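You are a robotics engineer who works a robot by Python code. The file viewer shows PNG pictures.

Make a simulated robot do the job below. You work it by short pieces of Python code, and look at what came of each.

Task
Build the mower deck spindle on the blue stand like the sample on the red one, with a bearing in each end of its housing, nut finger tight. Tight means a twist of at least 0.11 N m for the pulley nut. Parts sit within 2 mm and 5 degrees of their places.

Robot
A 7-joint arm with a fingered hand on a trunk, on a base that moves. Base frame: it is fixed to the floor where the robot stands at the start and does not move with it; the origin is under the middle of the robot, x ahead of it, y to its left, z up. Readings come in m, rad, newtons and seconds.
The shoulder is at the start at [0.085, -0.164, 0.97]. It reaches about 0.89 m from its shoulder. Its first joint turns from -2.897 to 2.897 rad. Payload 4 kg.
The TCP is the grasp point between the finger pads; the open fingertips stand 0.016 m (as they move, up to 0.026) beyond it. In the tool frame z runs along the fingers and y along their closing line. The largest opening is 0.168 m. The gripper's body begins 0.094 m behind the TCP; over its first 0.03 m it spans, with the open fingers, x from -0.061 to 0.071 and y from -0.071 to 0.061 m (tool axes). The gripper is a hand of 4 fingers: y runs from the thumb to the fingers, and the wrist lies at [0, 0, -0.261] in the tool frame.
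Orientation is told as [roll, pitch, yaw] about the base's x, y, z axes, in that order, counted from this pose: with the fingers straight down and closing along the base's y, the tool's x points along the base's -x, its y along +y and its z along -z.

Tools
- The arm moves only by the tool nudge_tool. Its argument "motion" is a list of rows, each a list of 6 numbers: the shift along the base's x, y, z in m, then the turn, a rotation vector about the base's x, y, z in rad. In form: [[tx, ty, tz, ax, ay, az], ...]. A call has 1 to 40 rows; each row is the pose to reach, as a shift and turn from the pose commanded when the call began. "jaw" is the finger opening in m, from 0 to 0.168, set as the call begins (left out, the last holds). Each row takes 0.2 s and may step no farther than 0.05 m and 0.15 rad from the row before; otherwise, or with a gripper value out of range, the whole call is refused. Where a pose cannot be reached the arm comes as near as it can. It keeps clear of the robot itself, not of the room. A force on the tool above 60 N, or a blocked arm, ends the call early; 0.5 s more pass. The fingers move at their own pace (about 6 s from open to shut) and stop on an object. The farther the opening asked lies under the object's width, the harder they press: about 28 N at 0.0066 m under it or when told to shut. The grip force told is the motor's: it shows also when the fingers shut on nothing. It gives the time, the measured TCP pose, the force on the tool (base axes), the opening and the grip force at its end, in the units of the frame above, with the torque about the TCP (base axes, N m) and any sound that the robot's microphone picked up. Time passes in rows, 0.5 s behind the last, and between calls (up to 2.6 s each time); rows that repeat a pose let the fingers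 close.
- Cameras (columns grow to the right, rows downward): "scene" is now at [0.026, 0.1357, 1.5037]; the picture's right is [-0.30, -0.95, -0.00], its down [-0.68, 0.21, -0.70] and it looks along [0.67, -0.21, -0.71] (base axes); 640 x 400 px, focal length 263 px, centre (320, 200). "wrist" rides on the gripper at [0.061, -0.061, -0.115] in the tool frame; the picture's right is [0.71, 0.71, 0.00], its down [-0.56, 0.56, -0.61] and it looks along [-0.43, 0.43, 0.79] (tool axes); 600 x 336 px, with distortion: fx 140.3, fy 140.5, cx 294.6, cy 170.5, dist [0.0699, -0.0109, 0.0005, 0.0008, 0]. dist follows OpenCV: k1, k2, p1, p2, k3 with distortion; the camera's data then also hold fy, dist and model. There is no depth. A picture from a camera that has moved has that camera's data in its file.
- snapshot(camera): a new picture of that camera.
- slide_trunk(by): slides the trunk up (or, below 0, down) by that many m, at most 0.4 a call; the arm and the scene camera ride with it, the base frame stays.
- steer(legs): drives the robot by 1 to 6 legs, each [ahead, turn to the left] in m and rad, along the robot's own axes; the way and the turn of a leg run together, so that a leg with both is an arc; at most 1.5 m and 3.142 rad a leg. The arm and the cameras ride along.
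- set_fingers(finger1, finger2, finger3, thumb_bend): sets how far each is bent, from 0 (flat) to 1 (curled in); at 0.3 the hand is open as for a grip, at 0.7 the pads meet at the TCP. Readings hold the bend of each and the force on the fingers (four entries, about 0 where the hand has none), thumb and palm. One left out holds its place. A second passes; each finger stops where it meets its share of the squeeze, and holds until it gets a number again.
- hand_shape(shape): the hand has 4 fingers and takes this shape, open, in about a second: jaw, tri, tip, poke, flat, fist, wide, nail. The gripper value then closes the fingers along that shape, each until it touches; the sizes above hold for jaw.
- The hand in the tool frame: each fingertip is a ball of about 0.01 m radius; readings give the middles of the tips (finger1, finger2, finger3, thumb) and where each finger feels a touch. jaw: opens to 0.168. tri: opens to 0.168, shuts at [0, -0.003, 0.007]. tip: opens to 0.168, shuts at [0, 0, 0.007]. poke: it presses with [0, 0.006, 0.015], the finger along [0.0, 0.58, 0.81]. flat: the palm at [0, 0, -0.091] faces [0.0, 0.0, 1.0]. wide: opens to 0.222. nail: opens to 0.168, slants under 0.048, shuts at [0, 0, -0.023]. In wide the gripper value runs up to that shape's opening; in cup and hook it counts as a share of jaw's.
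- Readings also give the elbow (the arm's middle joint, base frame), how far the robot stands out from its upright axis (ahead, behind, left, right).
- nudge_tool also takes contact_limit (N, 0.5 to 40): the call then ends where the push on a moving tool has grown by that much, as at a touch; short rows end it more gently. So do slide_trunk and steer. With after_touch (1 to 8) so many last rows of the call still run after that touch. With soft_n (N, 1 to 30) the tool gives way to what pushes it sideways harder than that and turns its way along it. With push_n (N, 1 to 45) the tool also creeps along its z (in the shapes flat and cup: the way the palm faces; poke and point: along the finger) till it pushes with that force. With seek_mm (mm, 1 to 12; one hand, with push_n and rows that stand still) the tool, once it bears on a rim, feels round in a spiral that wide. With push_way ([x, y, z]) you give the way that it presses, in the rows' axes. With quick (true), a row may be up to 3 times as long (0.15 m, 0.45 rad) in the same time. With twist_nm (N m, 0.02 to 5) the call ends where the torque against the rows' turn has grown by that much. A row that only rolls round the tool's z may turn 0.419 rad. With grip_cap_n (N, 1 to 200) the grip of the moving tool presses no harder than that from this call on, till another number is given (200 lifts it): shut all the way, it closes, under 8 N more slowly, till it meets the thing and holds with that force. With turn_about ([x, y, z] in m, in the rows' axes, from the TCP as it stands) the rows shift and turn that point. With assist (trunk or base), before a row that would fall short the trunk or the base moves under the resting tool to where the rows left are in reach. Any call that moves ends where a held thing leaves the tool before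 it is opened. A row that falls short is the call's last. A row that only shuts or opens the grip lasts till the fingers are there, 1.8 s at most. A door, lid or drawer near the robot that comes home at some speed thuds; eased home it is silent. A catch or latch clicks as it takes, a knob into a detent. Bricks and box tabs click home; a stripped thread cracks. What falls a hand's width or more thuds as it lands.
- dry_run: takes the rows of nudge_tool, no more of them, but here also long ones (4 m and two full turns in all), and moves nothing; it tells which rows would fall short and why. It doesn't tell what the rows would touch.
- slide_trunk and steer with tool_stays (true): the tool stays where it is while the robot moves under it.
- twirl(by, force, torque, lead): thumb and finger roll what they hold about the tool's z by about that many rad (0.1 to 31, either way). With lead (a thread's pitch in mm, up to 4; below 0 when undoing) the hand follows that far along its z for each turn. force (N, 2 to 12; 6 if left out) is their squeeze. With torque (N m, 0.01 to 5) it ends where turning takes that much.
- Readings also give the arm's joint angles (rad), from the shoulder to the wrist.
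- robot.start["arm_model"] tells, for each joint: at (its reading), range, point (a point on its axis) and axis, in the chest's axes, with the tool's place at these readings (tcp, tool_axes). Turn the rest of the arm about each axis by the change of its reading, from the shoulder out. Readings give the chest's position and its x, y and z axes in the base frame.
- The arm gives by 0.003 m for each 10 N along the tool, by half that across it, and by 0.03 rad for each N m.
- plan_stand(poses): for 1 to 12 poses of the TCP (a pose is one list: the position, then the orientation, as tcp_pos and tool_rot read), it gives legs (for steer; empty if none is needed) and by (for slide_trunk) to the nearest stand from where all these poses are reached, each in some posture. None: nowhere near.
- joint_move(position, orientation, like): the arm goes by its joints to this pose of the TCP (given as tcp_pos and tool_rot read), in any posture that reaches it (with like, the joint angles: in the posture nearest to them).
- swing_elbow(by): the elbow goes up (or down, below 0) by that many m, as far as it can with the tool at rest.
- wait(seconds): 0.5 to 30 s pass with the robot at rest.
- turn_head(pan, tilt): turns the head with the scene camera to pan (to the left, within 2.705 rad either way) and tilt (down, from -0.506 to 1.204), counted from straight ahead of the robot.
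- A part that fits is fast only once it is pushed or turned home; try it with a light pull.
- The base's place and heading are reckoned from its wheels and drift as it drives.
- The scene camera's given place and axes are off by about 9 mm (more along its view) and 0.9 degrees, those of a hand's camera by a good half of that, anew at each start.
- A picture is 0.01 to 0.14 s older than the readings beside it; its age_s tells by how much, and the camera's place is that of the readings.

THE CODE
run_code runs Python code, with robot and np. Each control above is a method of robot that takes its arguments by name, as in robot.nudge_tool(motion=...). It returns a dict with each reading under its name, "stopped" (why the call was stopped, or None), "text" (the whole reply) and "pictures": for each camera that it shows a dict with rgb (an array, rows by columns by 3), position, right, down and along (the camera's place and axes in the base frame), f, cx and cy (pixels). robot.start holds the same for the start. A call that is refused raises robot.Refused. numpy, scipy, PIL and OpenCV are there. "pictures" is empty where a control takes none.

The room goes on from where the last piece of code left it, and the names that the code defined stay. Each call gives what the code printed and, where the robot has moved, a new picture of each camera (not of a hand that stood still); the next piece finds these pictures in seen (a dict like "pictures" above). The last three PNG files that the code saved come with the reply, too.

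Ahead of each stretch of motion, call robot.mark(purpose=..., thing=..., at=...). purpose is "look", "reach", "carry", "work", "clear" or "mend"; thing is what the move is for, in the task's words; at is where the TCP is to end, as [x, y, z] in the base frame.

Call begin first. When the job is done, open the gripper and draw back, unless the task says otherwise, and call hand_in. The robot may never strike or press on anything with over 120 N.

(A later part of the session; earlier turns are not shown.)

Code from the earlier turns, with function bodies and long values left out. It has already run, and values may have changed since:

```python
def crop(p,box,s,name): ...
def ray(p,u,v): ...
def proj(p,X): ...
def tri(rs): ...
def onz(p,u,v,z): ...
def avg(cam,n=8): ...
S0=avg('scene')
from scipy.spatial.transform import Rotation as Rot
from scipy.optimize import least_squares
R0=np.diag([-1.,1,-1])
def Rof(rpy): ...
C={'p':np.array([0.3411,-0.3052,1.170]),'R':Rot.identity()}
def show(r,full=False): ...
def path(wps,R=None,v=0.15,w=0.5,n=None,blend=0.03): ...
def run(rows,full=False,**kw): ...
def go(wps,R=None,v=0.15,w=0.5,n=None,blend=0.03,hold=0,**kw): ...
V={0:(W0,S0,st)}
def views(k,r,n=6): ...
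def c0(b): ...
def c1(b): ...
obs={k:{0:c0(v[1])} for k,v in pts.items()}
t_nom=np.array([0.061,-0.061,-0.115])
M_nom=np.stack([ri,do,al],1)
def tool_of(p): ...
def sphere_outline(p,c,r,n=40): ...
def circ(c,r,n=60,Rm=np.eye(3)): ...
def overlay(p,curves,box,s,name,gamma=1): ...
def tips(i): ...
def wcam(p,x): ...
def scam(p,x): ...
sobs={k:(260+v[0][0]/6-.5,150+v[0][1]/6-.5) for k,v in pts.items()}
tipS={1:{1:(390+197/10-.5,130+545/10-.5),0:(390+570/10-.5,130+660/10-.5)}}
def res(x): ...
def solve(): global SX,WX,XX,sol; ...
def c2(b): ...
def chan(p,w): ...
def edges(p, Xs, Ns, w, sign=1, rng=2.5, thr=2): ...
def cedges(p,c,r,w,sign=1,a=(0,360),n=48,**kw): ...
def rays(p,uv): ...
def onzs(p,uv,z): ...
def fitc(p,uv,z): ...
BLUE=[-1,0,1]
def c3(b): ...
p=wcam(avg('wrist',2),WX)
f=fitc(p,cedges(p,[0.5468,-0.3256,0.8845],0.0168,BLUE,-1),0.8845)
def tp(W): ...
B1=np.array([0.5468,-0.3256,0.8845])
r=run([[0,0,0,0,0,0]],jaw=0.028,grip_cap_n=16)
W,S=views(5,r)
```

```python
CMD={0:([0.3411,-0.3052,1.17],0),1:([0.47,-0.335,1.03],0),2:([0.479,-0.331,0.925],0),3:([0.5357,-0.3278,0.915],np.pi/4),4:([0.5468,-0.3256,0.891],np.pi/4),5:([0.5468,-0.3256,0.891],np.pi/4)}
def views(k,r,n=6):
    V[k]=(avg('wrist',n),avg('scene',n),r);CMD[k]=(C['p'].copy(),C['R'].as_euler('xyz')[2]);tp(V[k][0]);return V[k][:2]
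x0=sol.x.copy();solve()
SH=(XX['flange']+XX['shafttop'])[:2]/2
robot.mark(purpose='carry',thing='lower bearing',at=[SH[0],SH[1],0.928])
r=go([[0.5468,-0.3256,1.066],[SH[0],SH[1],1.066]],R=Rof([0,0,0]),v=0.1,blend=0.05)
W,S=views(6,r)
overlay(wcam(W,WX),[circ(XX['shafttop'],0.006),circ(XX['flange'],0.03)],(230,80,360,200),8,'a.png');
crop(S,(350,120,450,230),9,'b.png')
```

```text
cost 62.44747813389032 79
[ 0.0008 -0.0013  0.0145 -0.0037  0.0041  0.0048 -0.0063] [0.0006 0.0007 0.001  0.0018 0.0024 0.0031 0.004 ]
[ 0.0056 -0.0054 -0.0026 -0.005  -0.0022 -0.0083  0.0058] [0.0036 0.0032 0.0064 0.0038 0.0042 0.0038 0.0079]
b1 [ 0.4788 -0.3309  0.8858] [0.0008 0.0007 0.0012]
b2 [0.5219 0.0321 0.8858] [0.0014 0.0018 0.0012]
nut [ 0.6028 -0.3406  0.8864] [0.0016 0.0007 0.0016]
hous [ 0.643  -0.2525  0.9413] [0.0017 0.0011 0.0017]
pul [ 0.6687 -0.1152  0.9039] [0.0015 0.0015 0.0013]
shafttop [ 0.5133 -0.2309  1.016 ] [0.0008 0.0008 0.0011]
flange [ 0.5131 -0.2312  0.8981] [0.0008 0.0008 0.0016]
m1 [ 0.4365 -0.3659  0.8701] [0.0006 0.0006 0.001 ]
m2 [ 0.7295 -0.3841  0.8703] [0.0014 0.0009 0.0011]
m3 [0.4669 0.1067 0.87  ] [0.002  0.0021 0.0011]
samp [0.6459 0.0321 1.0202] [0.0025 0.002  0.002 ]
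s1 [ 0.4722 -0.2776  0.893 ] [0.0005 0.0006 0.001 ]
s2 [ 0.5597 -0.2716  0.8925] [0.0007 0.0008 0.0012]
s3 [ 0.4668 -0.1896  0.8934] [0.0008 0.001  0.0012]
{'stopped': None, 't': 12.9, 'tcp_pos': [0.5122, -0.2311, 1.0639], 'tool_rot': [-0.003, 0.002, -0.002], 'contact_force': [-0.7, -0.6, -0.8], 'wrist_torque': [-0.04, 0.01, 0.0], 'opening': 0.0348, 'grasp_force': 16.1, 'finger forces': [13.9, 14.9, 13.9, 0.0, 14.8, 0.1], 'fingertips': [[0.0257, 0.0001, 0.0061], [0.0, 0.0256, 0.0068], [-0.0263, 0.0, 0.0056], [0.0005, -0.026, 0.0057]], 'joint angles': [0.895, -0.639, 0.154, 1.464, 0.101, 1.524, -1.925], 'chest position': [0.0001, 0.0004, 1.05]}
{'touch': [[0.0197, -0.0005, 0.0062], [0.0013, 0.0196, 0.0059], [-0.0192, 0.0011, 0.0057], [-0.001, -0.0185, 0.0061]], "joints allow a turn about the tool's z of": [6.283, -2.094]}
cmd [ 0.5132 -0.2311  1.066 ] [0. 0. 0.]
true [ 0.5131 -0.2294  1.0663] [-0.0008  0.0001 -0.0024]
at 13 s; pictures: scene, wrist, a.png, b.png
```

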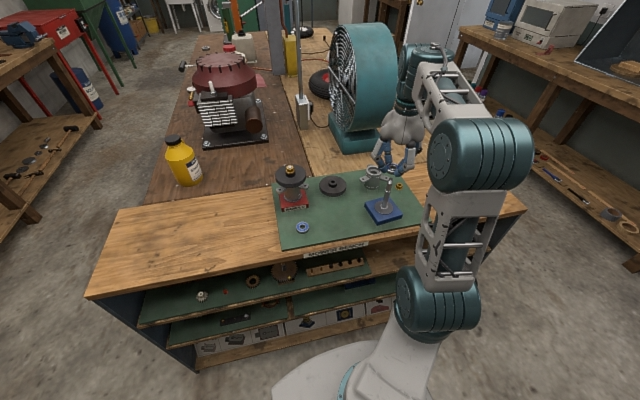

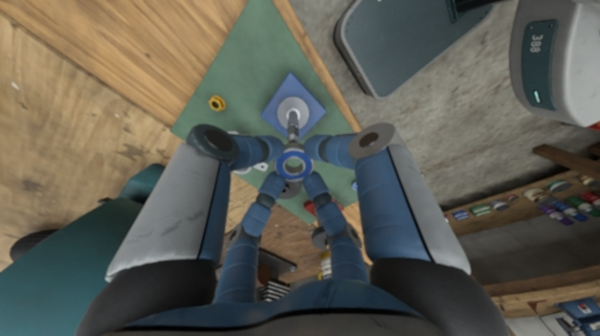

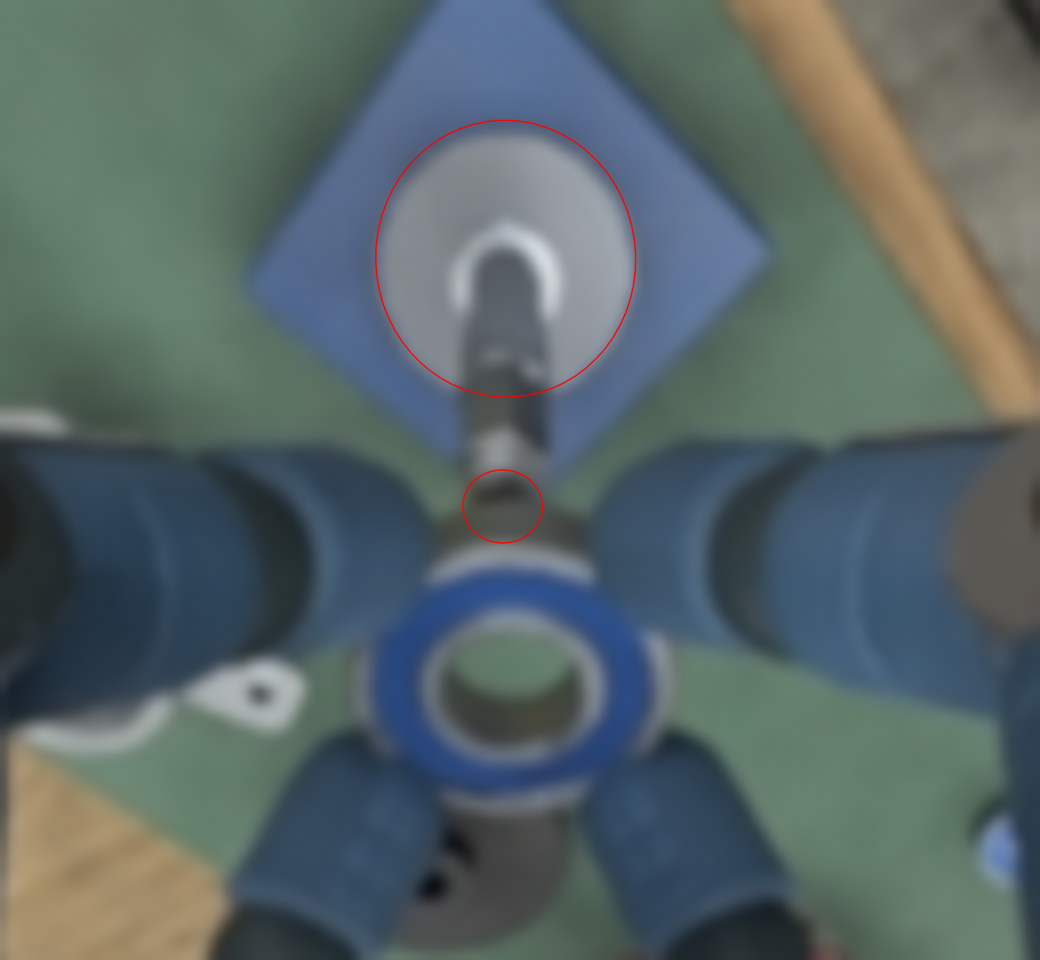

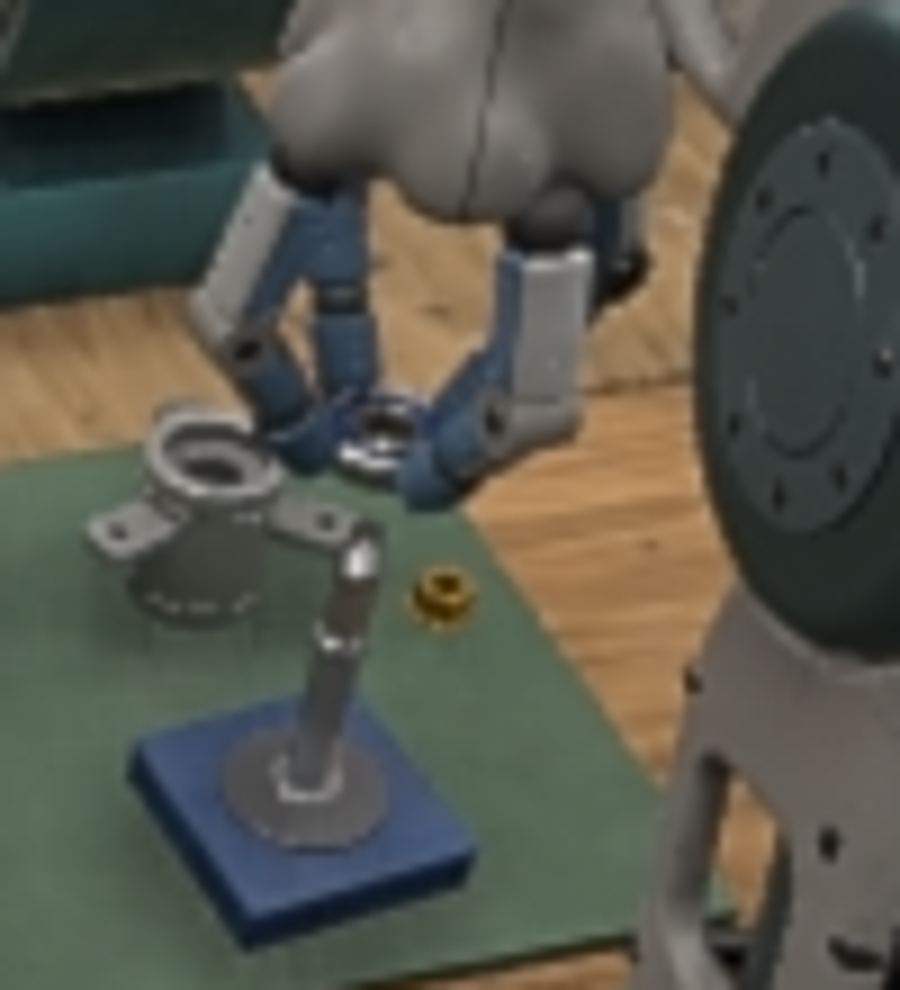

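```python
def c6(b): return (230+b[0]/8-.5,80+b[1]/8-.5)
def c4(b): return (220+b[0]/7-.5,110+b[1]/7-.5)
obs['s2'][6]=c6((241,288));obs['s3'][6]=c6((776,252))
obs['s1'][4]=c4((999,660));obs['s2'][4]=c4((446,683))
obs['s4']={3:c3((556,849)),4:c4((489,952))}
del obs['flange'];names=[k for k in obs];XX['s4']=np.array([0.555,-0.184,0.893])
obs['b1n']={}
for i in (3,4):
    p=wcam(V[i][0],WX);f=fitc(p,cedges(p,B1,0.0168,BLUE,-1),B1[2])[0];obs['b1n'][i]=proj(p,[f[0],f[1],B1[2]])[0]
names.append('b1n');XX['b1n']=B1
def pose_prior(i):
    P,Rt=tool_of(V[i][0]);r=V[i][2]
    return (P+np.array(r['tcp_pos'])+np.array(CMD[i][0])-[0,0,0.0005])/3, Rot.from_matrix([Rt@R0,Rof(r['tool_rot']).as_matrix()]).mean().as_matrix()@R0
def cam_at(p,P,Rt,x):
    Rc=Rt@M_nom@Rot.from_rotvec(x[3:6]).as_matrix()
    q=dict(p);q['position']=P+Rt@(t_nom+M_nom@x[:3]);q['right'],q['down'],q['along']=Rc.T;q['f']=p['f']*(1+x[6]);q['fy']=p['fy']*(1+x[6]);return q
def toolcam(p,x=None): return cam_at(p,np.zeros(3),R0,WX if x is None else x)   # base-like axes, origin TCP
# flange edges (far half, against blue)
FE={}
for i,a in {0:(-80,170),1:(-60,150),3:(-10,60),4:(-10,50),6:(100,350)}.items():
    p=cam_at(V[i][0],*pose_prior(i),WX);FE[i]=cedges(p,[SH[0],SH[1],0.8985],0.03,BLUE,1,a=a,thr=6,n=30);print(i,fitc(p,FE[i],0.8985))
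# shaft silhouettes
SE={}
for i,(z0,z1) in {1:(0.935,0.965),3:(0.93,0.965)}.items():
    p=cam_at(V[i][0],*pose_prior(i),WX);d=np.r_[SH,0]-p['position'];n=np.cross(d,[0,0,1]);n/=np.linalg.norm(n)
    SE[i]=np.concatenate([edges(p,np.array([np.r_[SH,z]+sg*n*0.0083 for z in np.linspace(z0,z1,8)]),np.tile(sg*n,(8,1)),[-.5,1,-.5],1) for sg in(1,-1)])
pb=toolcam(W);BE=cedges(pb,[0,0,-0.006],0.0116,BLUE,1);print('held',fitc(pb,BE,-0.006))
ids=[0,1,2,3,4,6];PP={i:pose_prior(i) for i in ids}
def unpack(x):
    w=x[:7];s=x[7:14];sh=x[14:19];dp=x[19:19+6*len(ids)].reshape(-1,6);X=dict(zip(names,x[19+6*len(ids):].reshape(-1,3)))
    T={i:(PP[i][0]+d[:3],Rot.from_rotvec(d[3:]).as_matrix()@PP[i][1]) for i,d in zip(ids,dp)}
    return w,s,sh,dp,X,T
def res2(x):
    w,s,sh,dp,X,T=unpack(x);r=[]
    wc={i:cam_at(V[i][0],*T[i],w) for i in ids};sc=scam(S0,s)
    for k in names:
        for i,uv in obs[k].items(): r+=list((proj(wc[i],X[k])[0]-uv)/(0.8 if k[0]=='m' else 0.15 if k=='b1n' else 0.35))
        if k in sobs: r+=list((proj(sc,X[k])[0]-sobs[k])/0.4)
    for i in tipS:
        for j,uv in tipS[i].items(): r+=list((proj(sc,tips(i)[j])[0]-uv)/1.0)
    for i in FE: r+=list((np.linalg.norm(onzs(wc[i],FE[i],sh[2])[:,:2]-sh[:2],axis=1)-sh[3])/(0.002 if i==0 else 0.001))
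    for i in SE:
        d=rays(wc[i],SE[i])[:,:2];d/=np.linalg.norm(d,axis=1)[:,None];o=sh[:2]-wc[i]['position'][:2]
        r+=list((np.abs(d[:,0]*o[1]-d[:,1]*o[0])-sh[4])/0.0005)
    Q=onzs(toolcam(W,w),BE,-0.006)[:,:2];A=np.c_[2*Q,np.ones(len(Q))];c=np.linalg.lstsq(A,(Q**2).sum(1),rcond=None)[0]
    r+=list((c[:2]-[0,0.0002])/0.0004)
    r+=list(w/[.003,.003,.01,.006,.006,.006,.005])+list(s/[.005,.005,.01,.01,.01,.01,.005])+list((dp/[.0005,.0005,.0005,.001,.001,.001]).ravel())
    r+=[(X['b1'][2]-X['b2'][2])/.0002,(X['b1'][2]-X['b1n'][2])/.0002,(X['b1'][2]-0.885)/0.0007,(X['m1'][2]-X['m2'][2])/.0005,(X['m1'][2]-X['m3'][2])/.0005]+list((X['shafttop'][:2]-sh[:2])/.0002)+[(X[k][2]-X['s1'][2])/.0003 for k in('s2','s3','s4')]
    return np.array(r)
x0=np.r_[WX,SX,SH,0.8985,0.03,0.0083,np.zeros(6*len(ids)),np.concatenate([XX[k] for k in names])]
s2=least_squares(res2,x0,x_scale=0.001,loss='soft_l1');sd=np.sqrt(np.diag(np.linalg.inv(s2.jac.T@s2.jac)))
WX,SX,sh,dp,XX,T=unpack(s2.x);print(2*s2.cost,len(s2.fun));print(WX,sd[:7]);print(SX);print(sh,sd[14:19]);print(dp)
for k in XX: print(k,XX[k])
for i in T: print(i,T[i][0]-CMD[i][0],Rot.from_matrix(T[i][1]@R0).as_euler('xyz'))
print('held',fitc(toolcam(W),BE,-0.006))
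```

```text
0 (array([ 0.5128, -0.231 ,  0.0297]), np.float64(0.00035325410887963177), 27)
1 (array([ 0.513 , -0.2319,  0.0303]), np.float64(0.00017925572525887695), 26)
3 (array([ 0.5096, -0.232 ,  0.0332]), np.float64(0.00016376475473928523), 30)
4 (array([ 0.5133, -0.2307,  0.0289]), np.float64(0.00019543109028955993), 30)
6 (array([ 0.5133, -0.2318,  0.0298]), np.float64(0.00021345409082601866), 30)
held (array([0.0002, 0.0008, 0.0114]), np.float64(0.00010511041792697368), 48)
100.4615850138247 343
[ 0.001  -0.0016  0.0148 -0.0022  0.0015  0.0066 -0.005 ] [0.0006 0.0005 0.0016 0.0024 0.0028 0.0036 0.0051]
[ 0.0046 -0.0043  0.004  -0.0034  0.0014 -0.0057  0.0018]
[ 0.513  -0.2323  0.8981  0.03    0.0078] [0.0006 0.0007 0.0009 0.0002 0.0001]
[[ 0.0001 -0.      0.0003 -0.     -0.0004 -0.0001]
 [-0.0002  0.0002  0.      0.0002 -0.0002 -0.    ]
 [ 0.0005  0.0005  0.0002  0.0001  0.      0.    ]
 [-0.0001 -0.0004 -0.0003 -0.0003  0.0002  0.0002]
 [ 0.0002  0.     -0.0001 -0.0001 -0.     -0.0002]
 [-0.0003 -0.0002 -0.0002 -0.0001  0.0002 -0.    ]]
b1 [ 0.4783 -0.3318  0.885 ]
b2 [0.5228 0.0302 0.885 ]
nut [ 0.602  -0.3422  0.8863]
hous [ 0.6418 -0.2541  0.9407]
pul [ 0.6689 -0.1174  0.9033]
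shafttop [ 0.513  -0.2323  1.0157]
m1 [ 0.436  -0.3665  0.87  ]
m2 [ 0.7288 -0.3857  0.8702]
m3 [0.4682 0.1046 0.87  ]
samp [0.6461 0.0296 1.0194]
s1 [ 0.472  -0.2787  0.8929]
s2 [ 0.5592 -0.2734  0.8929]
s3 [ 0.4669 -0.1906  0.8929]
s4 [ 0.5553 -0.1819  0.8929]
b1n [ 0.5466 -0.3262  0.885 ]
0 [ 0.0001  0.0001 -0.0005] [ 0.001  -0.0005 -0.0004]
1 [-0.0004 -0.0003 -0.0009] [ 0.002   0.0017 -0.0008]
2 [ 0.0008  0.0007 -0.0006] [0.0013 0.0006 0.0011]
3 [-0.0004 -0.0005 -0.0007] [0.0055 0.     0.7832]
4 [ 0.0001 -0.0001 -0.0002] [ 0.0028 -0.002   0.7803]
6 [-0.0007  0.0004 -0.0009] [-0.002   0.0012 -0.0022]
held (array([-0.0001,  0.0003,  0.0113]), np.float64(0.00010089742721786435), 48)
at 13 s; pictures: none, as the robot has not moved
```

```python
SH=sh[:2].copy();ZT=1.0157
robot.mark(purpose='carry',thing='lower bearing',at=[SH[0],SH[1],0.928])
r=go([[0.5134,-0.2326,1.042],[0.5134,-0.2326,1.018]],v=0.025,blend=0.01,contact_limit=3)
W,S=views(7,r)
def wc(i): return cam_at(V[i][0],*pose_prior(i),WX)
overlay(wc(7),[circ(XX['shafttop'],0.005),circ(sh[:3],0.03)],(255,95,335,195),11,'a.png');
```

```text
{'stopped': None, 't': 15.6, 'tcp_pos': [0.5128, -0.2327, 1.0167], 'tool_rot': [-0.003, 0.003, -0.002], 'contact_force': [0.1, -0.5, 0.1], 'wrist_torque': [-0.04, 0.01, -0.01], 'opening': 0.0353, 'grasp_force': 16.1, 'finger forces': [14.0, 15.3, 14.0, 0.0, 15.5, 0.0], 'fingertips': [[0.0257, 0.0001, 0.0061], [0.0, 0.0256, 0.0068], [-0.0263, 0.0, 0.0056], [0.0005, -0.026, 0.0057]], 'joint angles': [0.927, -0.656, 0.169, 1.609, 0.023, 1.363, -1.861], 'chest position': [-0.0002, 0.0004, 1.05]}
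{'touch': [[0.0201, -0.0009, 0.0063], [0.0011, 0.0197, 0.0061], [-0.0189, 0.0011, 0.0068], [-0.0003, -0.0189, 0.0058]], "joints allow a turn about the tool's z of": [5.236, -1.222]}
cmd [ 0.5134 -0.2326  1.018 ] [0. 0. 0.]
true [ 0.5137 -0.2319  1.0163] [-0.0029  0.0018 -0.0019]
at 16 s; pictures: scene, wrist, a.png
```

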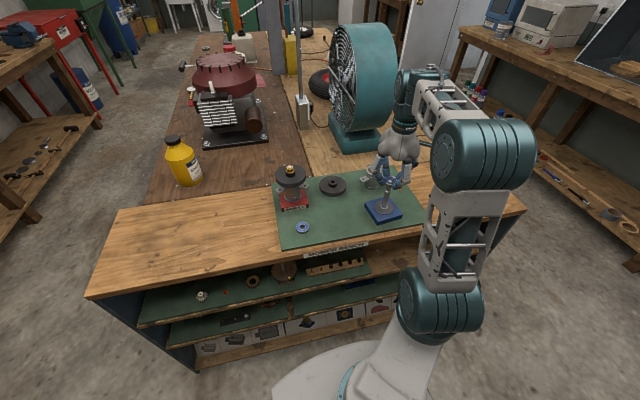

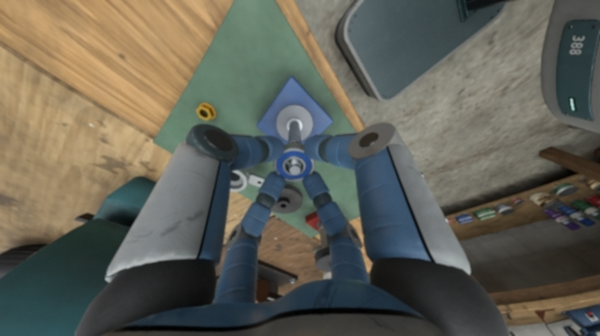

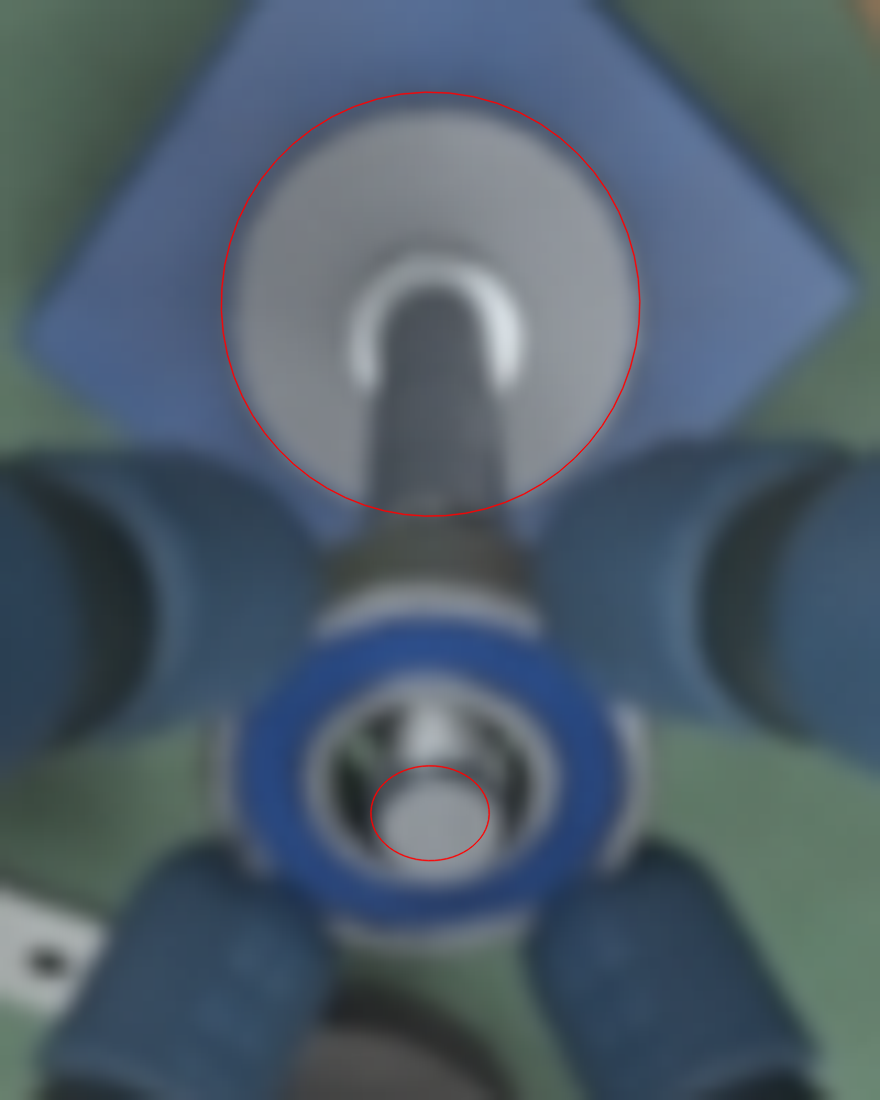

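```python
p=wc(7);print(fitc(p,cedges(p,sh[:3],0.03,BLUE,1,a=(90,360),thr=6),sh[2]),pose_prior(7)[0])
robot.mark(purpose='carry',thing='lower bearing',at=[0.5135,-0.2317,0.929])
r=go([[0.5135,-0.2317,1.012],[0.5135,-0.2317,0.929]],v=0.025,blend=0.005,contact_limit=4)
W,S=views(8,r)
overlay(wc(8),[circ(XX['shafttop'],0.005),circ(sh[:3],0.03)],(235,105,355,300),6,'a.png');
crop(S,(350,140,440,235),10,'b.png')
```

```text
(array([ 0.5133, -0.2313,  0.0298]), np.float64(0.000257751414773676), 48) [ 0.5133 -0.2324  1.0168]
{'stopped': None, 't': 20.2, 'tcp_pos': [0.5125, -0.2321, 0.9273], 'tool_rot': [-0.003, 0.003, -0.002], 'contact_force': [-3.5, -0.6, 0.3], 'wrist_torque': [-0.01, 0.06, 0.01], 'opening': 0.0353, 'grasp_force': 15.8, 'finger forces': [15.1, 15.7, 14.1, 0.0, 15.6, 0.1], 'fingertips': [[0.0257, 0.0001, 0.0061], [0.0, 0.0256, 0.0068], [-0.0263, 0.0, 0.0056], [0.0005, -0.026, 0.0057]], 'joint angles': [0.949, -0.688, 0.258, 1.81, 0.009, 1.075, -1.84], 'chest position': [-0.0005, 0.0005, 1.05]}
{'touch': [[0.0196, -0.0007, 0.0061], [0.0004, 0.0197, 0.0057], [-0.0189, 0.0004, 0.0062], [-0.0006, -0.0186, 0.0064]], "joints allow a turn about the tool's z of": [5.236, -1.222]}
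cmd [ 0.5135 -0.2317  0.929 ] [0. 0. 0.]
true [ 0.5138 -0.2308  0.9288] [-0.0004  0.0021 -0.0025]
at 20 s; pictures: scene, wrist, a.png, b.png
```

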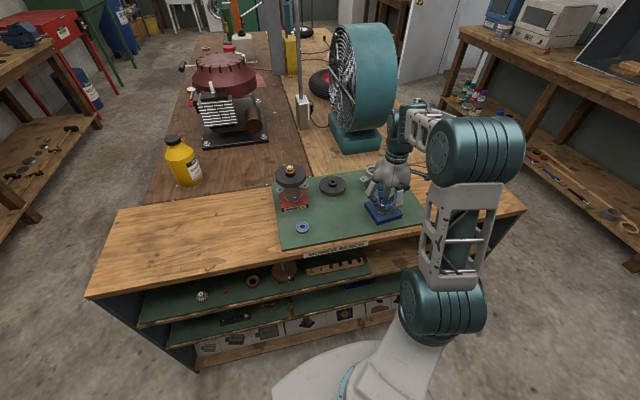

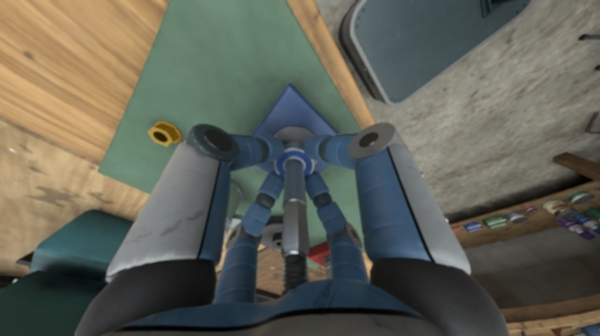

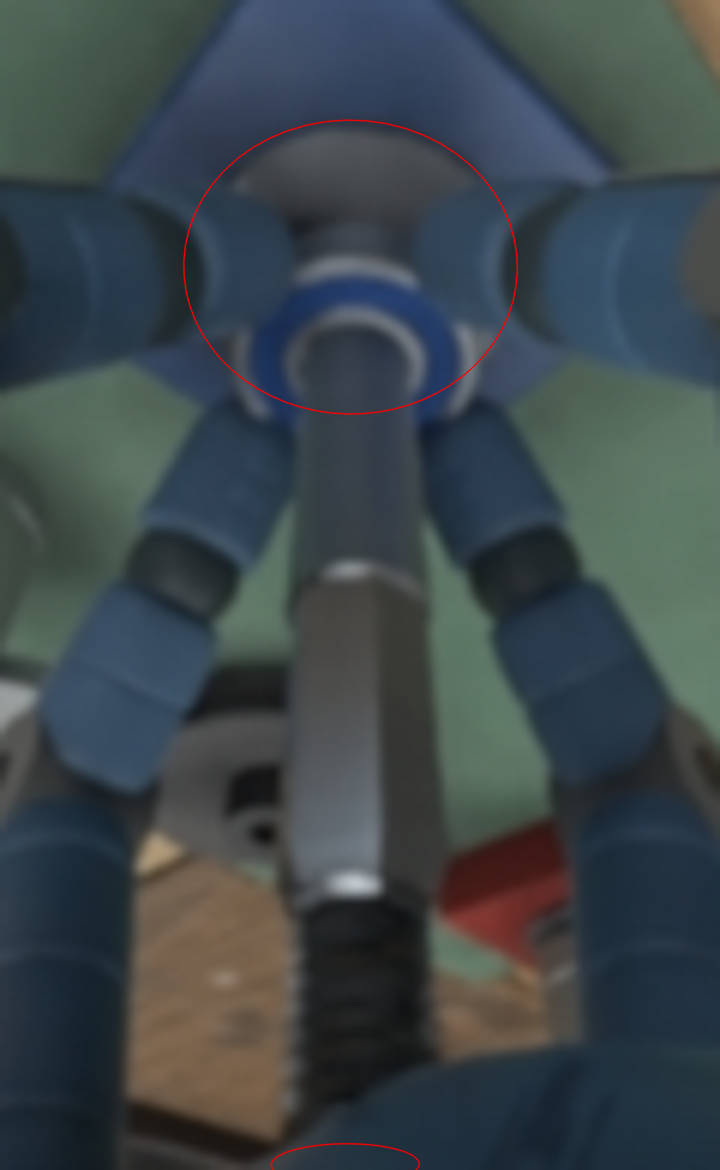

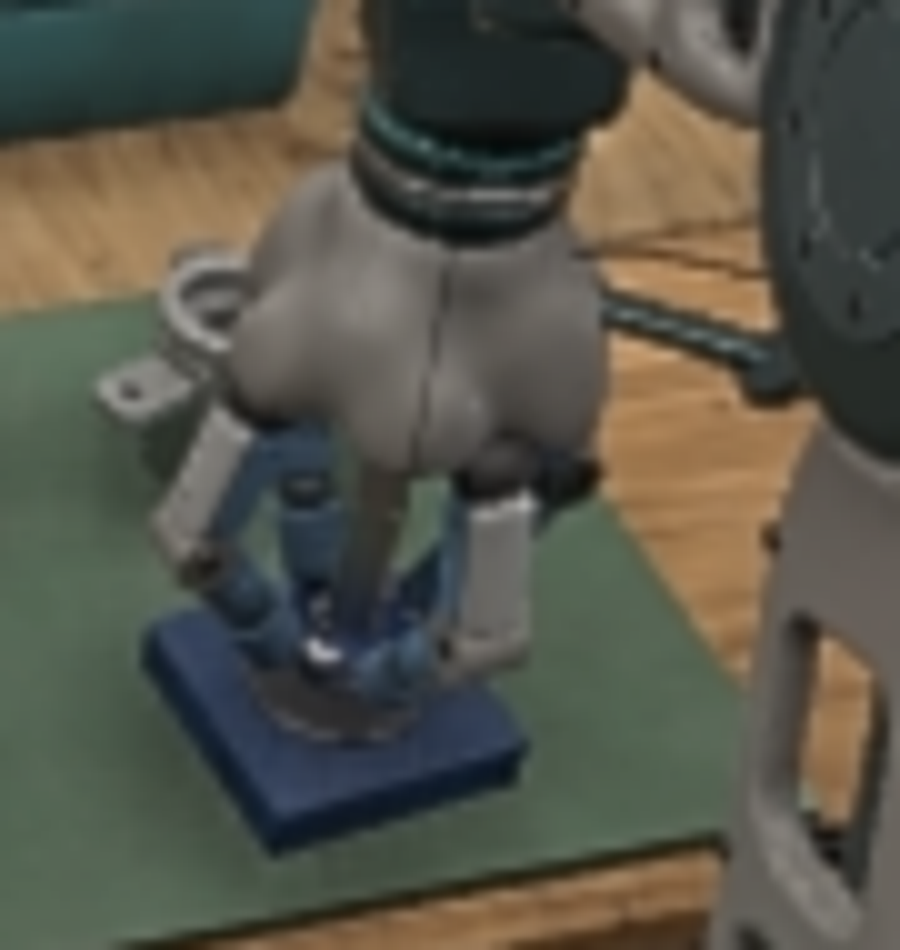

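```python
r=go([[0.513,-0.2318,0.926],[0.513,-0.2318,0.917]],v=0.012,blend=0.002,contact_limit=3)
W,S=views(9,r)
overlay(wc(9),[],(255,135,335,290),8,'a.png',gamma=0.7);
```

```text
{'stopped': "stopped in row 5: the force on the tool changed by as much as was asked; the commanded pose now lies on the row's line, as far along as the tool got", 't': 21.7, 'tcp_pos': [0.513, -0.2338, 0.9218], 'tool_rot': [-0.003, 0.002, -0.002], 'contact_force': [-0.5, 0.5, 0.7], 'wrist_torque': [0.02, 0.04, 0.01], 'opening': 0.0353, 'grasp_force': 16.2, 'finger forces': [14.3, 15.5, 14.8, 0.0, 15.3, 2.0], 'fingertips': [[0.0257, 0.0001, 0.0061], [0.0, 0.0256, 0.0068], [-0.0263, 0.0, 0.0056], [0.0005, -0.026, 0.0057]], 'joint angles': [0.951, -0.689, 0.265, 1.824, 0.009, 1.054, -1.84], 'chest position': [-0.0002, 0.0005, 1.0499]}
{'touch': [[0.0195, -0.0013, 0.0063], [0.0017, 0.0196, 0.006], [-0.0192, 0.0004, 0.0062], [-0.0015, -0.0191, 0.0068]], "joints allow a turn about the tool's z of": [5.236, -1.222], 'stopped in row 5': "the force on the tool changed by as much as was asked; the commanded pose now lies on the row's line, as far along as the tool got"}
cmd [ 0.513  -0.2338  0.9218] [-0.003  0.002 -0.002]
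true [ 0.514  -0.2308  0.9227] [-0.0019 -0.0003 -0.0028]
at 22 s; pictures: scene, wrist, a.png
```

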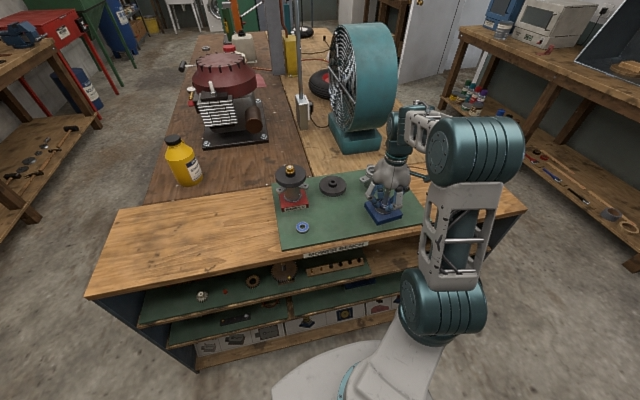

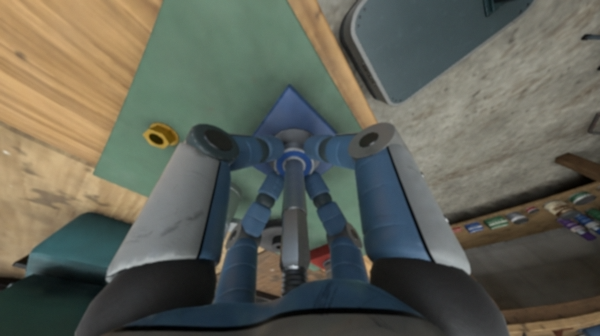

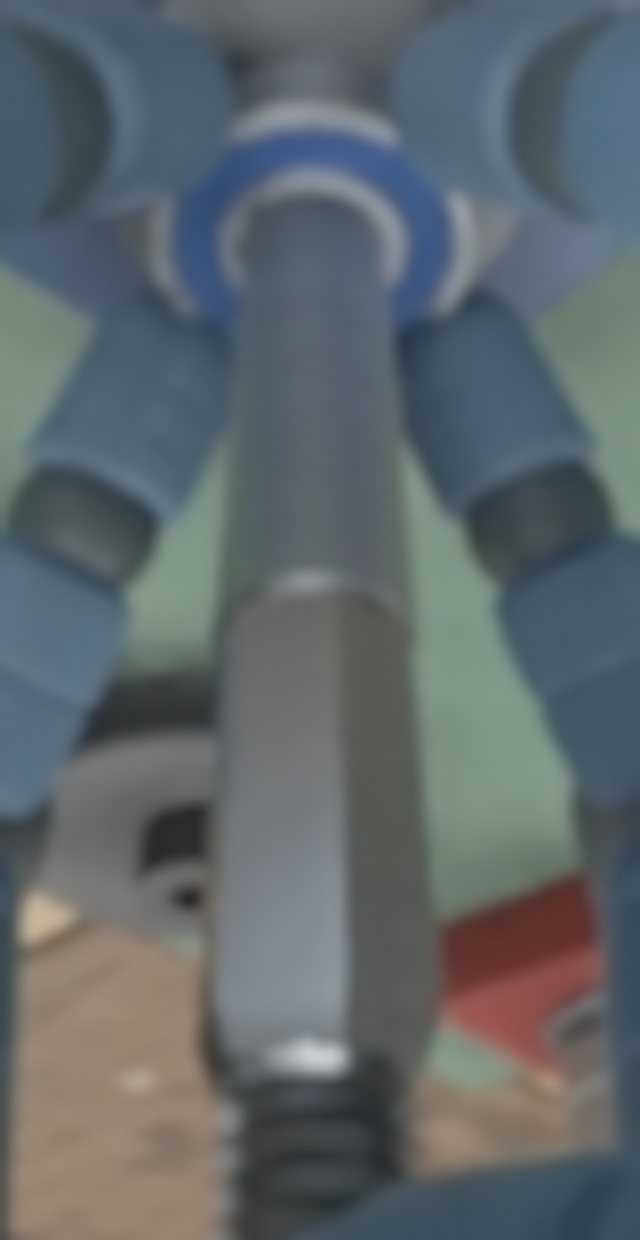

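```python
C['p']=np.array([0.513,-0.2318,0.9228]);C['R']=Rof([0,0,0]);CMD[9]=(C['p'].copy(),0)
def wc(i): return cam_at(V[i][0],*(T[i] if i in T else pose_prior(i)),WX)
SC=scam(S0,SX)
def cs(b): return (350+b[0]/11-.5,155+b[1]/11-.5)
def cs2(b): return (265+b[0]/11-.5,155+b[1]/11-.5)
def c1b(b): return (230+b[0]/8-.5,100+b[1]/8-.5)
e1=tri([ray(SC,*cs((146,267))),ray(wc(0),*c0((391,537))),ray(wc(1),*c1b((433,885))),ray(wc(2),*c2((562,939))),ray(wc(6),*c6((261,694))),ray(wc(7),255+47/11-.5,95+962/11-.5)])
e2=tri([ray(SC,*cs((398,256))),ray(wc(0),*c0((290,447))),ray(wc(1),*c1b((265,727)))])
print(e1,e2)
H=XX['hous']
for e in(e1,e2): d=e[0]-H;print(np.hypot(*d[:2]),np.degrees(np.arctan2(d[1],d[0])),d[2])
for z in np.arange(0.91,0.97,0.01):
    a=onz(SC,*cs2((162,381)),z)-XX['samp'];b=onz(SC,*cs2((439,337)),z)-XX['samp'];print(round(z,3),[(round(np.hypot(*d[:2]),4),round(np.degrees(np.arctan2(d[1],d[0])))) for d in(a,b)])
cur=[circ(H,0.026),circ(H,0.02),circ([H[0],H[1],0.873],0.026)]
P=XX['pul'];cur+=[circ(P,0.0135),circ([P[0],P[1],0.89],0.045),circ([P[0],P[1],0.873],0.045)]
P=XX['samp'];cur+=[circ([P[0],P[1],1.002],0.0135),circ([P[0],P[1],0.988],0.045),circ([P[0],P[1],0.902],0.026)]
overlay(SC,cur,(268,158,398,212),10,'a.png',gamma=0.7)
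overlay(wc(1),cur,(245,175,325,235),14,'b.png',gamma=0.7)
overlay(wc(0),cur,(222,160,322,250),11,'c.png',gamma=0.7);
```

```text
(array([ 0.6298, -0.2102,  0.9248]), [np.float64(0.0014863628419762732), np.float64(0.0011853772389487688), np.float64(0.00048225715057145644), np.float64(0.0008229181734248517), np.float64(0.00039754000847194883), np.float64(0.0009560584179672521)]) (array([ 0.611 , -0.2867,  0.9249]), [np.float64(0.0007679294928277714), np.float64(0.0007543223225664263), np.float64(4.0616623514947944e-05)])
0.045504508137425015 105.38037640202795 -0.015961064396013747
0.04496298063670314 -133.3841287671979 -0.01577930595370003
0.91 [(np.float64(0.0466), 50), (np.float64(0.0542), -63)]
0.92 [(np.float64(0.0416), 63), (np.float64(0.0479), -73)]
0.93 [(np.float64(0.0389), 78), (np.float64(0.0435), -86)]
0.94 [(np.float64(0.0393), 94), (np.float64(0.0417), -101)]
0.95 [(np.float64(0.0425), 109), (np.float64(0.0427), -116)]
0.96 [(np.float64(0.0481), 121), (np.float64(0.0465), -129)]
at 22 s; pictures: a.png, b.png, c.png
```

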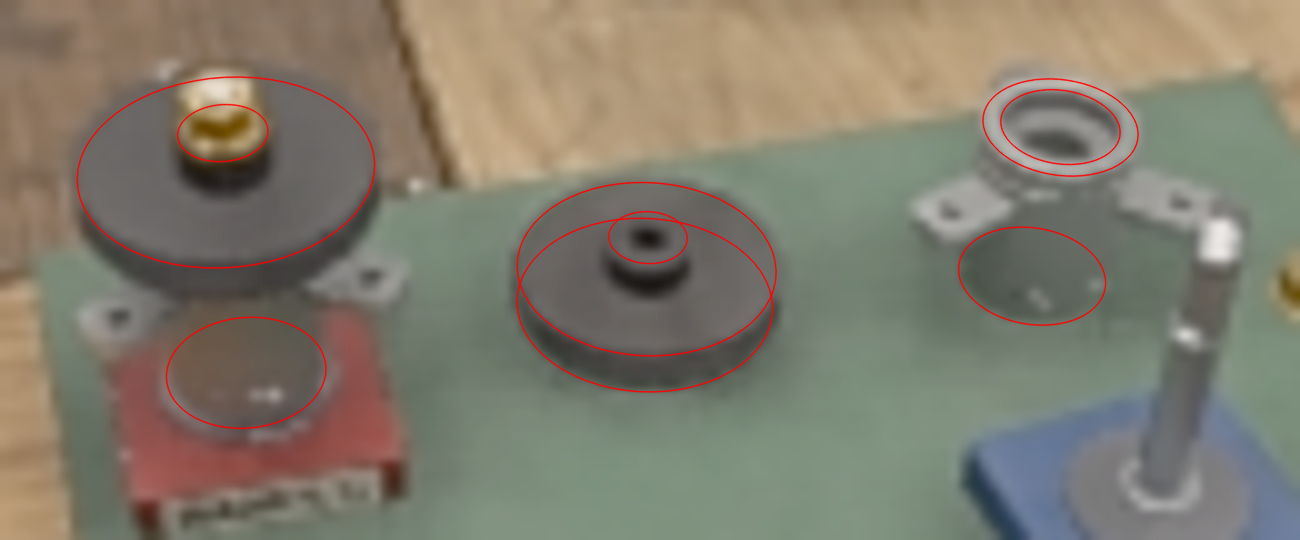

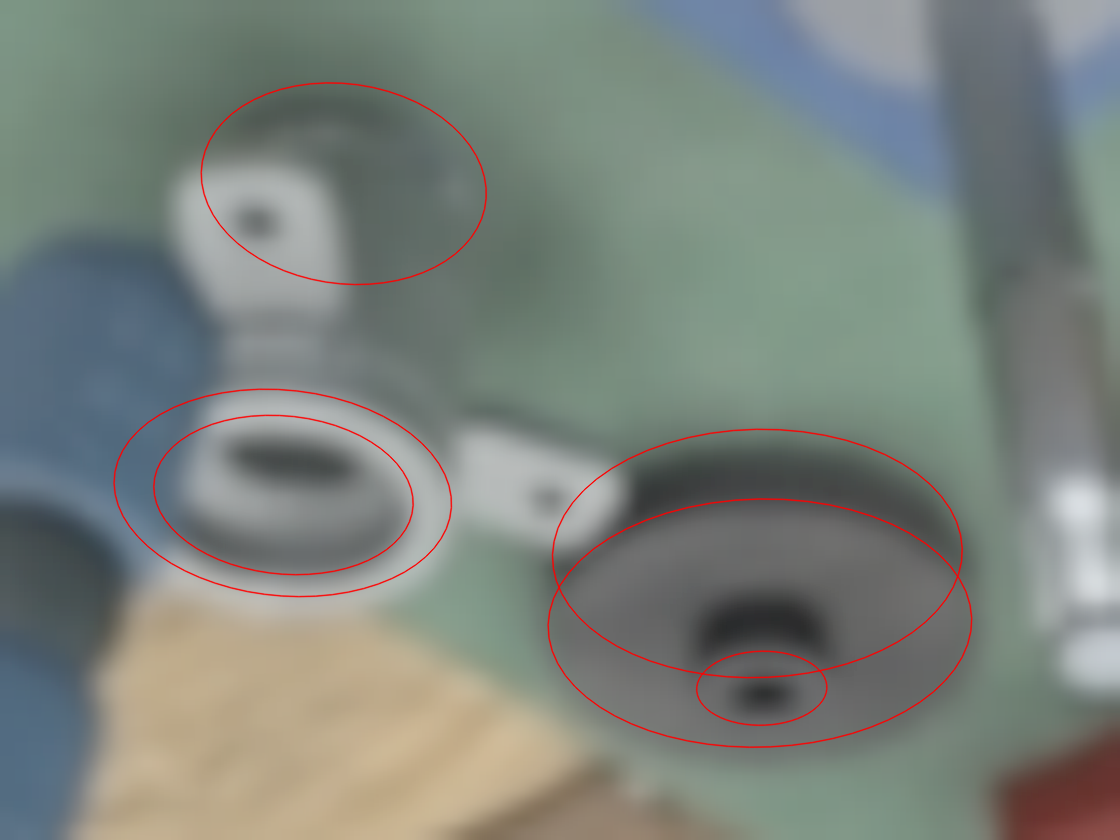

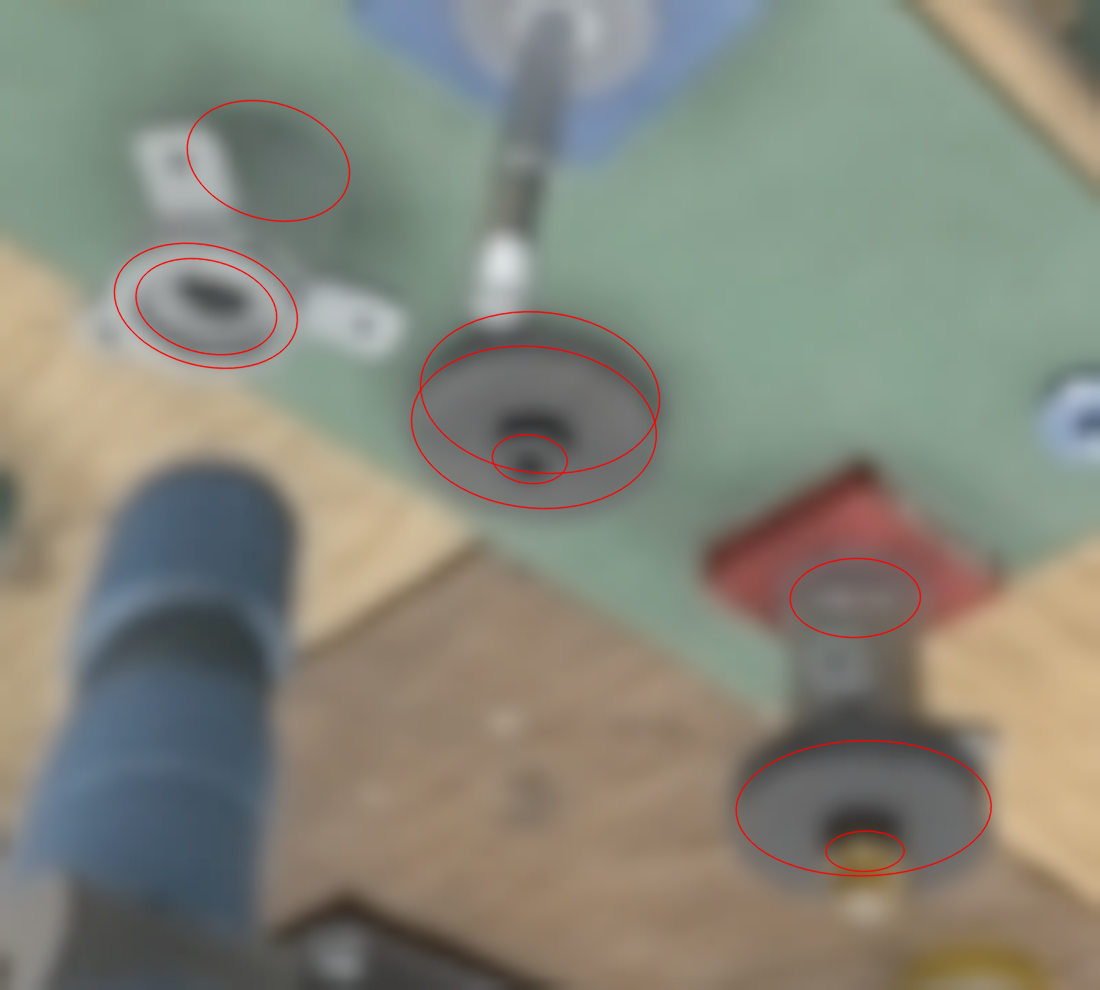

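```python
a=onz(SC,*cs2((178,588)),0.893);b=onz(SC,*cs2((481,537)),0.893);print('sample stand',a,b,np.degrees(np.arctan2(*(a-b)[[1,0]]))-90)
H=np.array([0.6428,-0.2532,0.941])
wp=[[0.513,-0.2318,1.052],[0.61,-0.2478,1.052],[H[0],H[1],0.98]]
rows=path(wp,v=0.11,blend=0.03);print(robot.dry_run(motion=rows)['text'])
robot.mark(purpose='clear',thing='lower bearing',at=[0.513,-0.2318,0.99])
r=run([[0,0,0.0003,0,0,0],[0,0,0.0006,0,0,0],[0,0,0.001,0,0,0]]+[[0,0,z,0,0,0] for z in(0.004,0.012,0.025,0.042,0.058,0.067)],jaw=0.074)
W,S=views(10,r)
p=wc(10)
for z in(0.912,0.914,0.916): print(z,fitc(p,cedges(p,[0.5132,-0.2315,0.914],0.0168,BLUE,-1,a=(100,350)),z))
overlay(p,[circ([0.5132,-0.2315,0.914],0.02),circ([0.5132,-0.2315,0.898],0.03),circ([0.5132,-0.2315,1.0157],0.005)],(240,95,350,215),9,'a.png');
```

```text
sample stand [0.6072 0.0762 0.893 ] [ 0.6012 -0.0123  0.893 ] -3.847004472322638
every row is in reach
fingertips at the last pose, as now bent (base frame): [[0.617, -0.254, 0.973], [0.643, -0.228, 0.973], [0.669, -0.254, 0.973], [0.643, -0.28, 0.973]]
{'stopped': None, 't': 24.7, 'tcp_pos': [0.512, -0.2327, 0.989], 'tool_rot': [-0.003, 0.002, -0.002], 'contact_force': [-0.9, -0.1, 1.0], 'wrist_torque': [-0.01, -0.03, -0.03], 'opening': 0.0742, 'grasp_force': 0.0, 'finger forces': [0.1, 0.0, 0.0, 0.0, 0.0, 0.0], 'fingertips': [[0.0469, -0.001, 0.0071], [0.0003, 0.0471, 0.0069], [-0.0453, 0.0003, 0.0058], [0.0006, -0.0469, 0.0075]], 'joint angles': [0.923, -0.653, 0.178, 1.695, 0.016, 1.269, -1.852], 'chest position': [-0.0003, 0.0005, 1.05]}
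{"joints allow a turn about the tool's z of": [5.236, -1.222]}
cmd [ 0.513  -0.2318  0.9898] [0. 0. 0.]
true [ 0.5122 -0.2295  0.9896] [-0.0032  0.0004 -0.0019]
0.912 (array([ 0.5138, -0.2312,  0.0168]), np.float64(6.616217589245493e-05), 48)
0.914 (array([ 0.5132, -0.2319,  0.0166]), np.float64(6.539294174726963e-05), 48)
0.916 (array([ 0.5125, -0.2325,  0.0164]), np.float64(6.46234886447078e-05), 48)
at 25 s; pictures: scene, wrist, a.png
```

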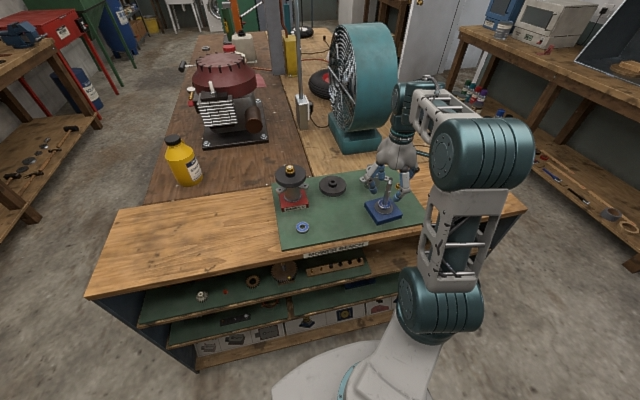

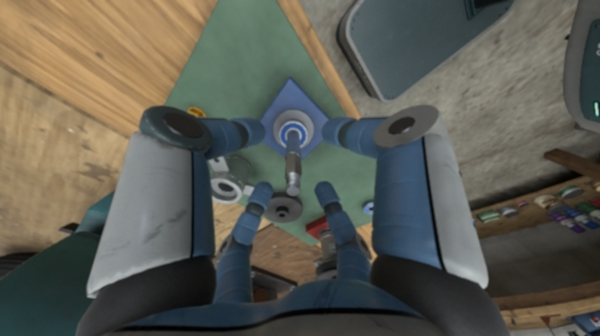

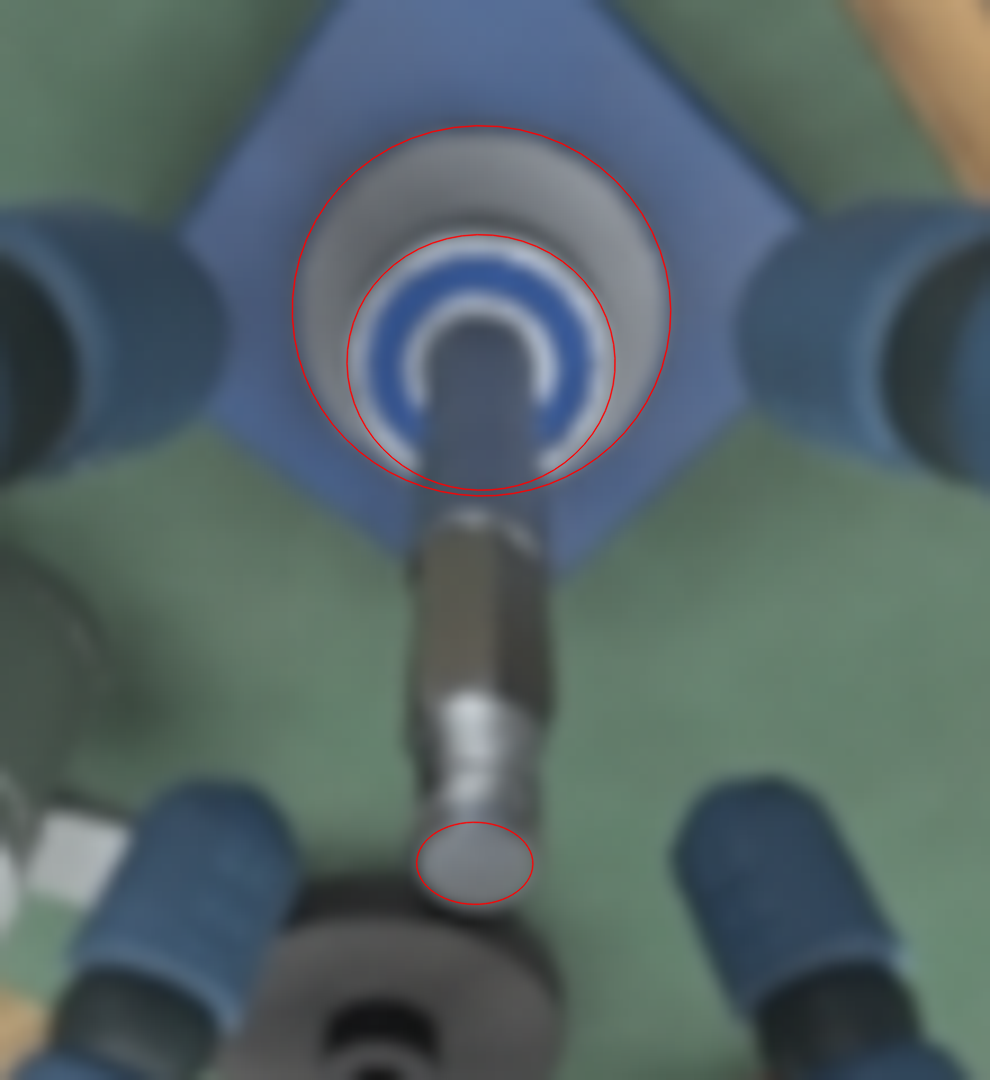

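```python
for i,a in((7,(110,340)),(3,(170,370))):
    p=wc(i);E=cedges(p,[0.5132,-0.2315,0.902],0.012,[1,1,1],-1,a=a,rng=1.5)
    print(i,[(z,fitc(p,E,z)[0]) for z in(0.900,0.902,0.904)])
robot.mark(purpose='reach',thing='housing',at=[H[0],H[1],0.944])
r=go(wp,R=Rof([0,0,-0.31]),v=0.11,blend=0.03)
W,S=views(11,r)
p=wc(11)
overlay(p,[circ(H,0.026),circ(H,0.02),circ(e1[0],0.004),circ(e2[0],0.004)],(225,100,395,220),7,'a.png');
```

```text
7 [(0.9, array([ 0.5142, -0.2302,  0.0123])), (0.902, array([ 0.5137, -0.2307,  0.0122])), (0.904, array([ 0.5132, -0.2313,  0.0121]))]
3 [(0.9, array([ 0.5131, -0.2302,  0.0117])), (0.902, array([ 0.5134, -0.2332,  0.0115])), (0.904, array([ 0.5138, -0.2362,  0.0113]))]
{'stopped': None, 't': 27.3, 'tcp_pos': [0.6423, -0.2546, 0.978], 'tool_rot': [0.003, -0.001, -0.307], 'contact_force': [0.8, -1.0, -0.1], 'wrist_torque': [0.02, 0.02, 0.0], 'opening': 0.0742, 'grasp_force': 0.0, 'finger forces': [0.1, 0.1, 0.1, 0.0, 0.0, 0.1], 'fingertips': [[0.0469, -0.001, 0.0071], [0.0003, 0.0471, 0.0069], [-0.0453, 0.0003, 0.0058], [0.0006, -0.0469, 0.0075]], 'joint angles': [0.452, -0.052, 0.618, 1.091, -0.007, 1.431, -1.656], 'chest position': [-0.0001, 0.0004, 1.0505]}
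{"joints allow a turn about the tool's z of": [5.585, -1.396]}
cmd [ 0.6428 -0.2532  0.98  ] [ 0.    0.   -0.31]
true [ 0.6439 -0.2524  0.9785] [ 0.0016 -0.0047 -0.3069]
at 27 s; pictures: scene, wrist, a.png
```

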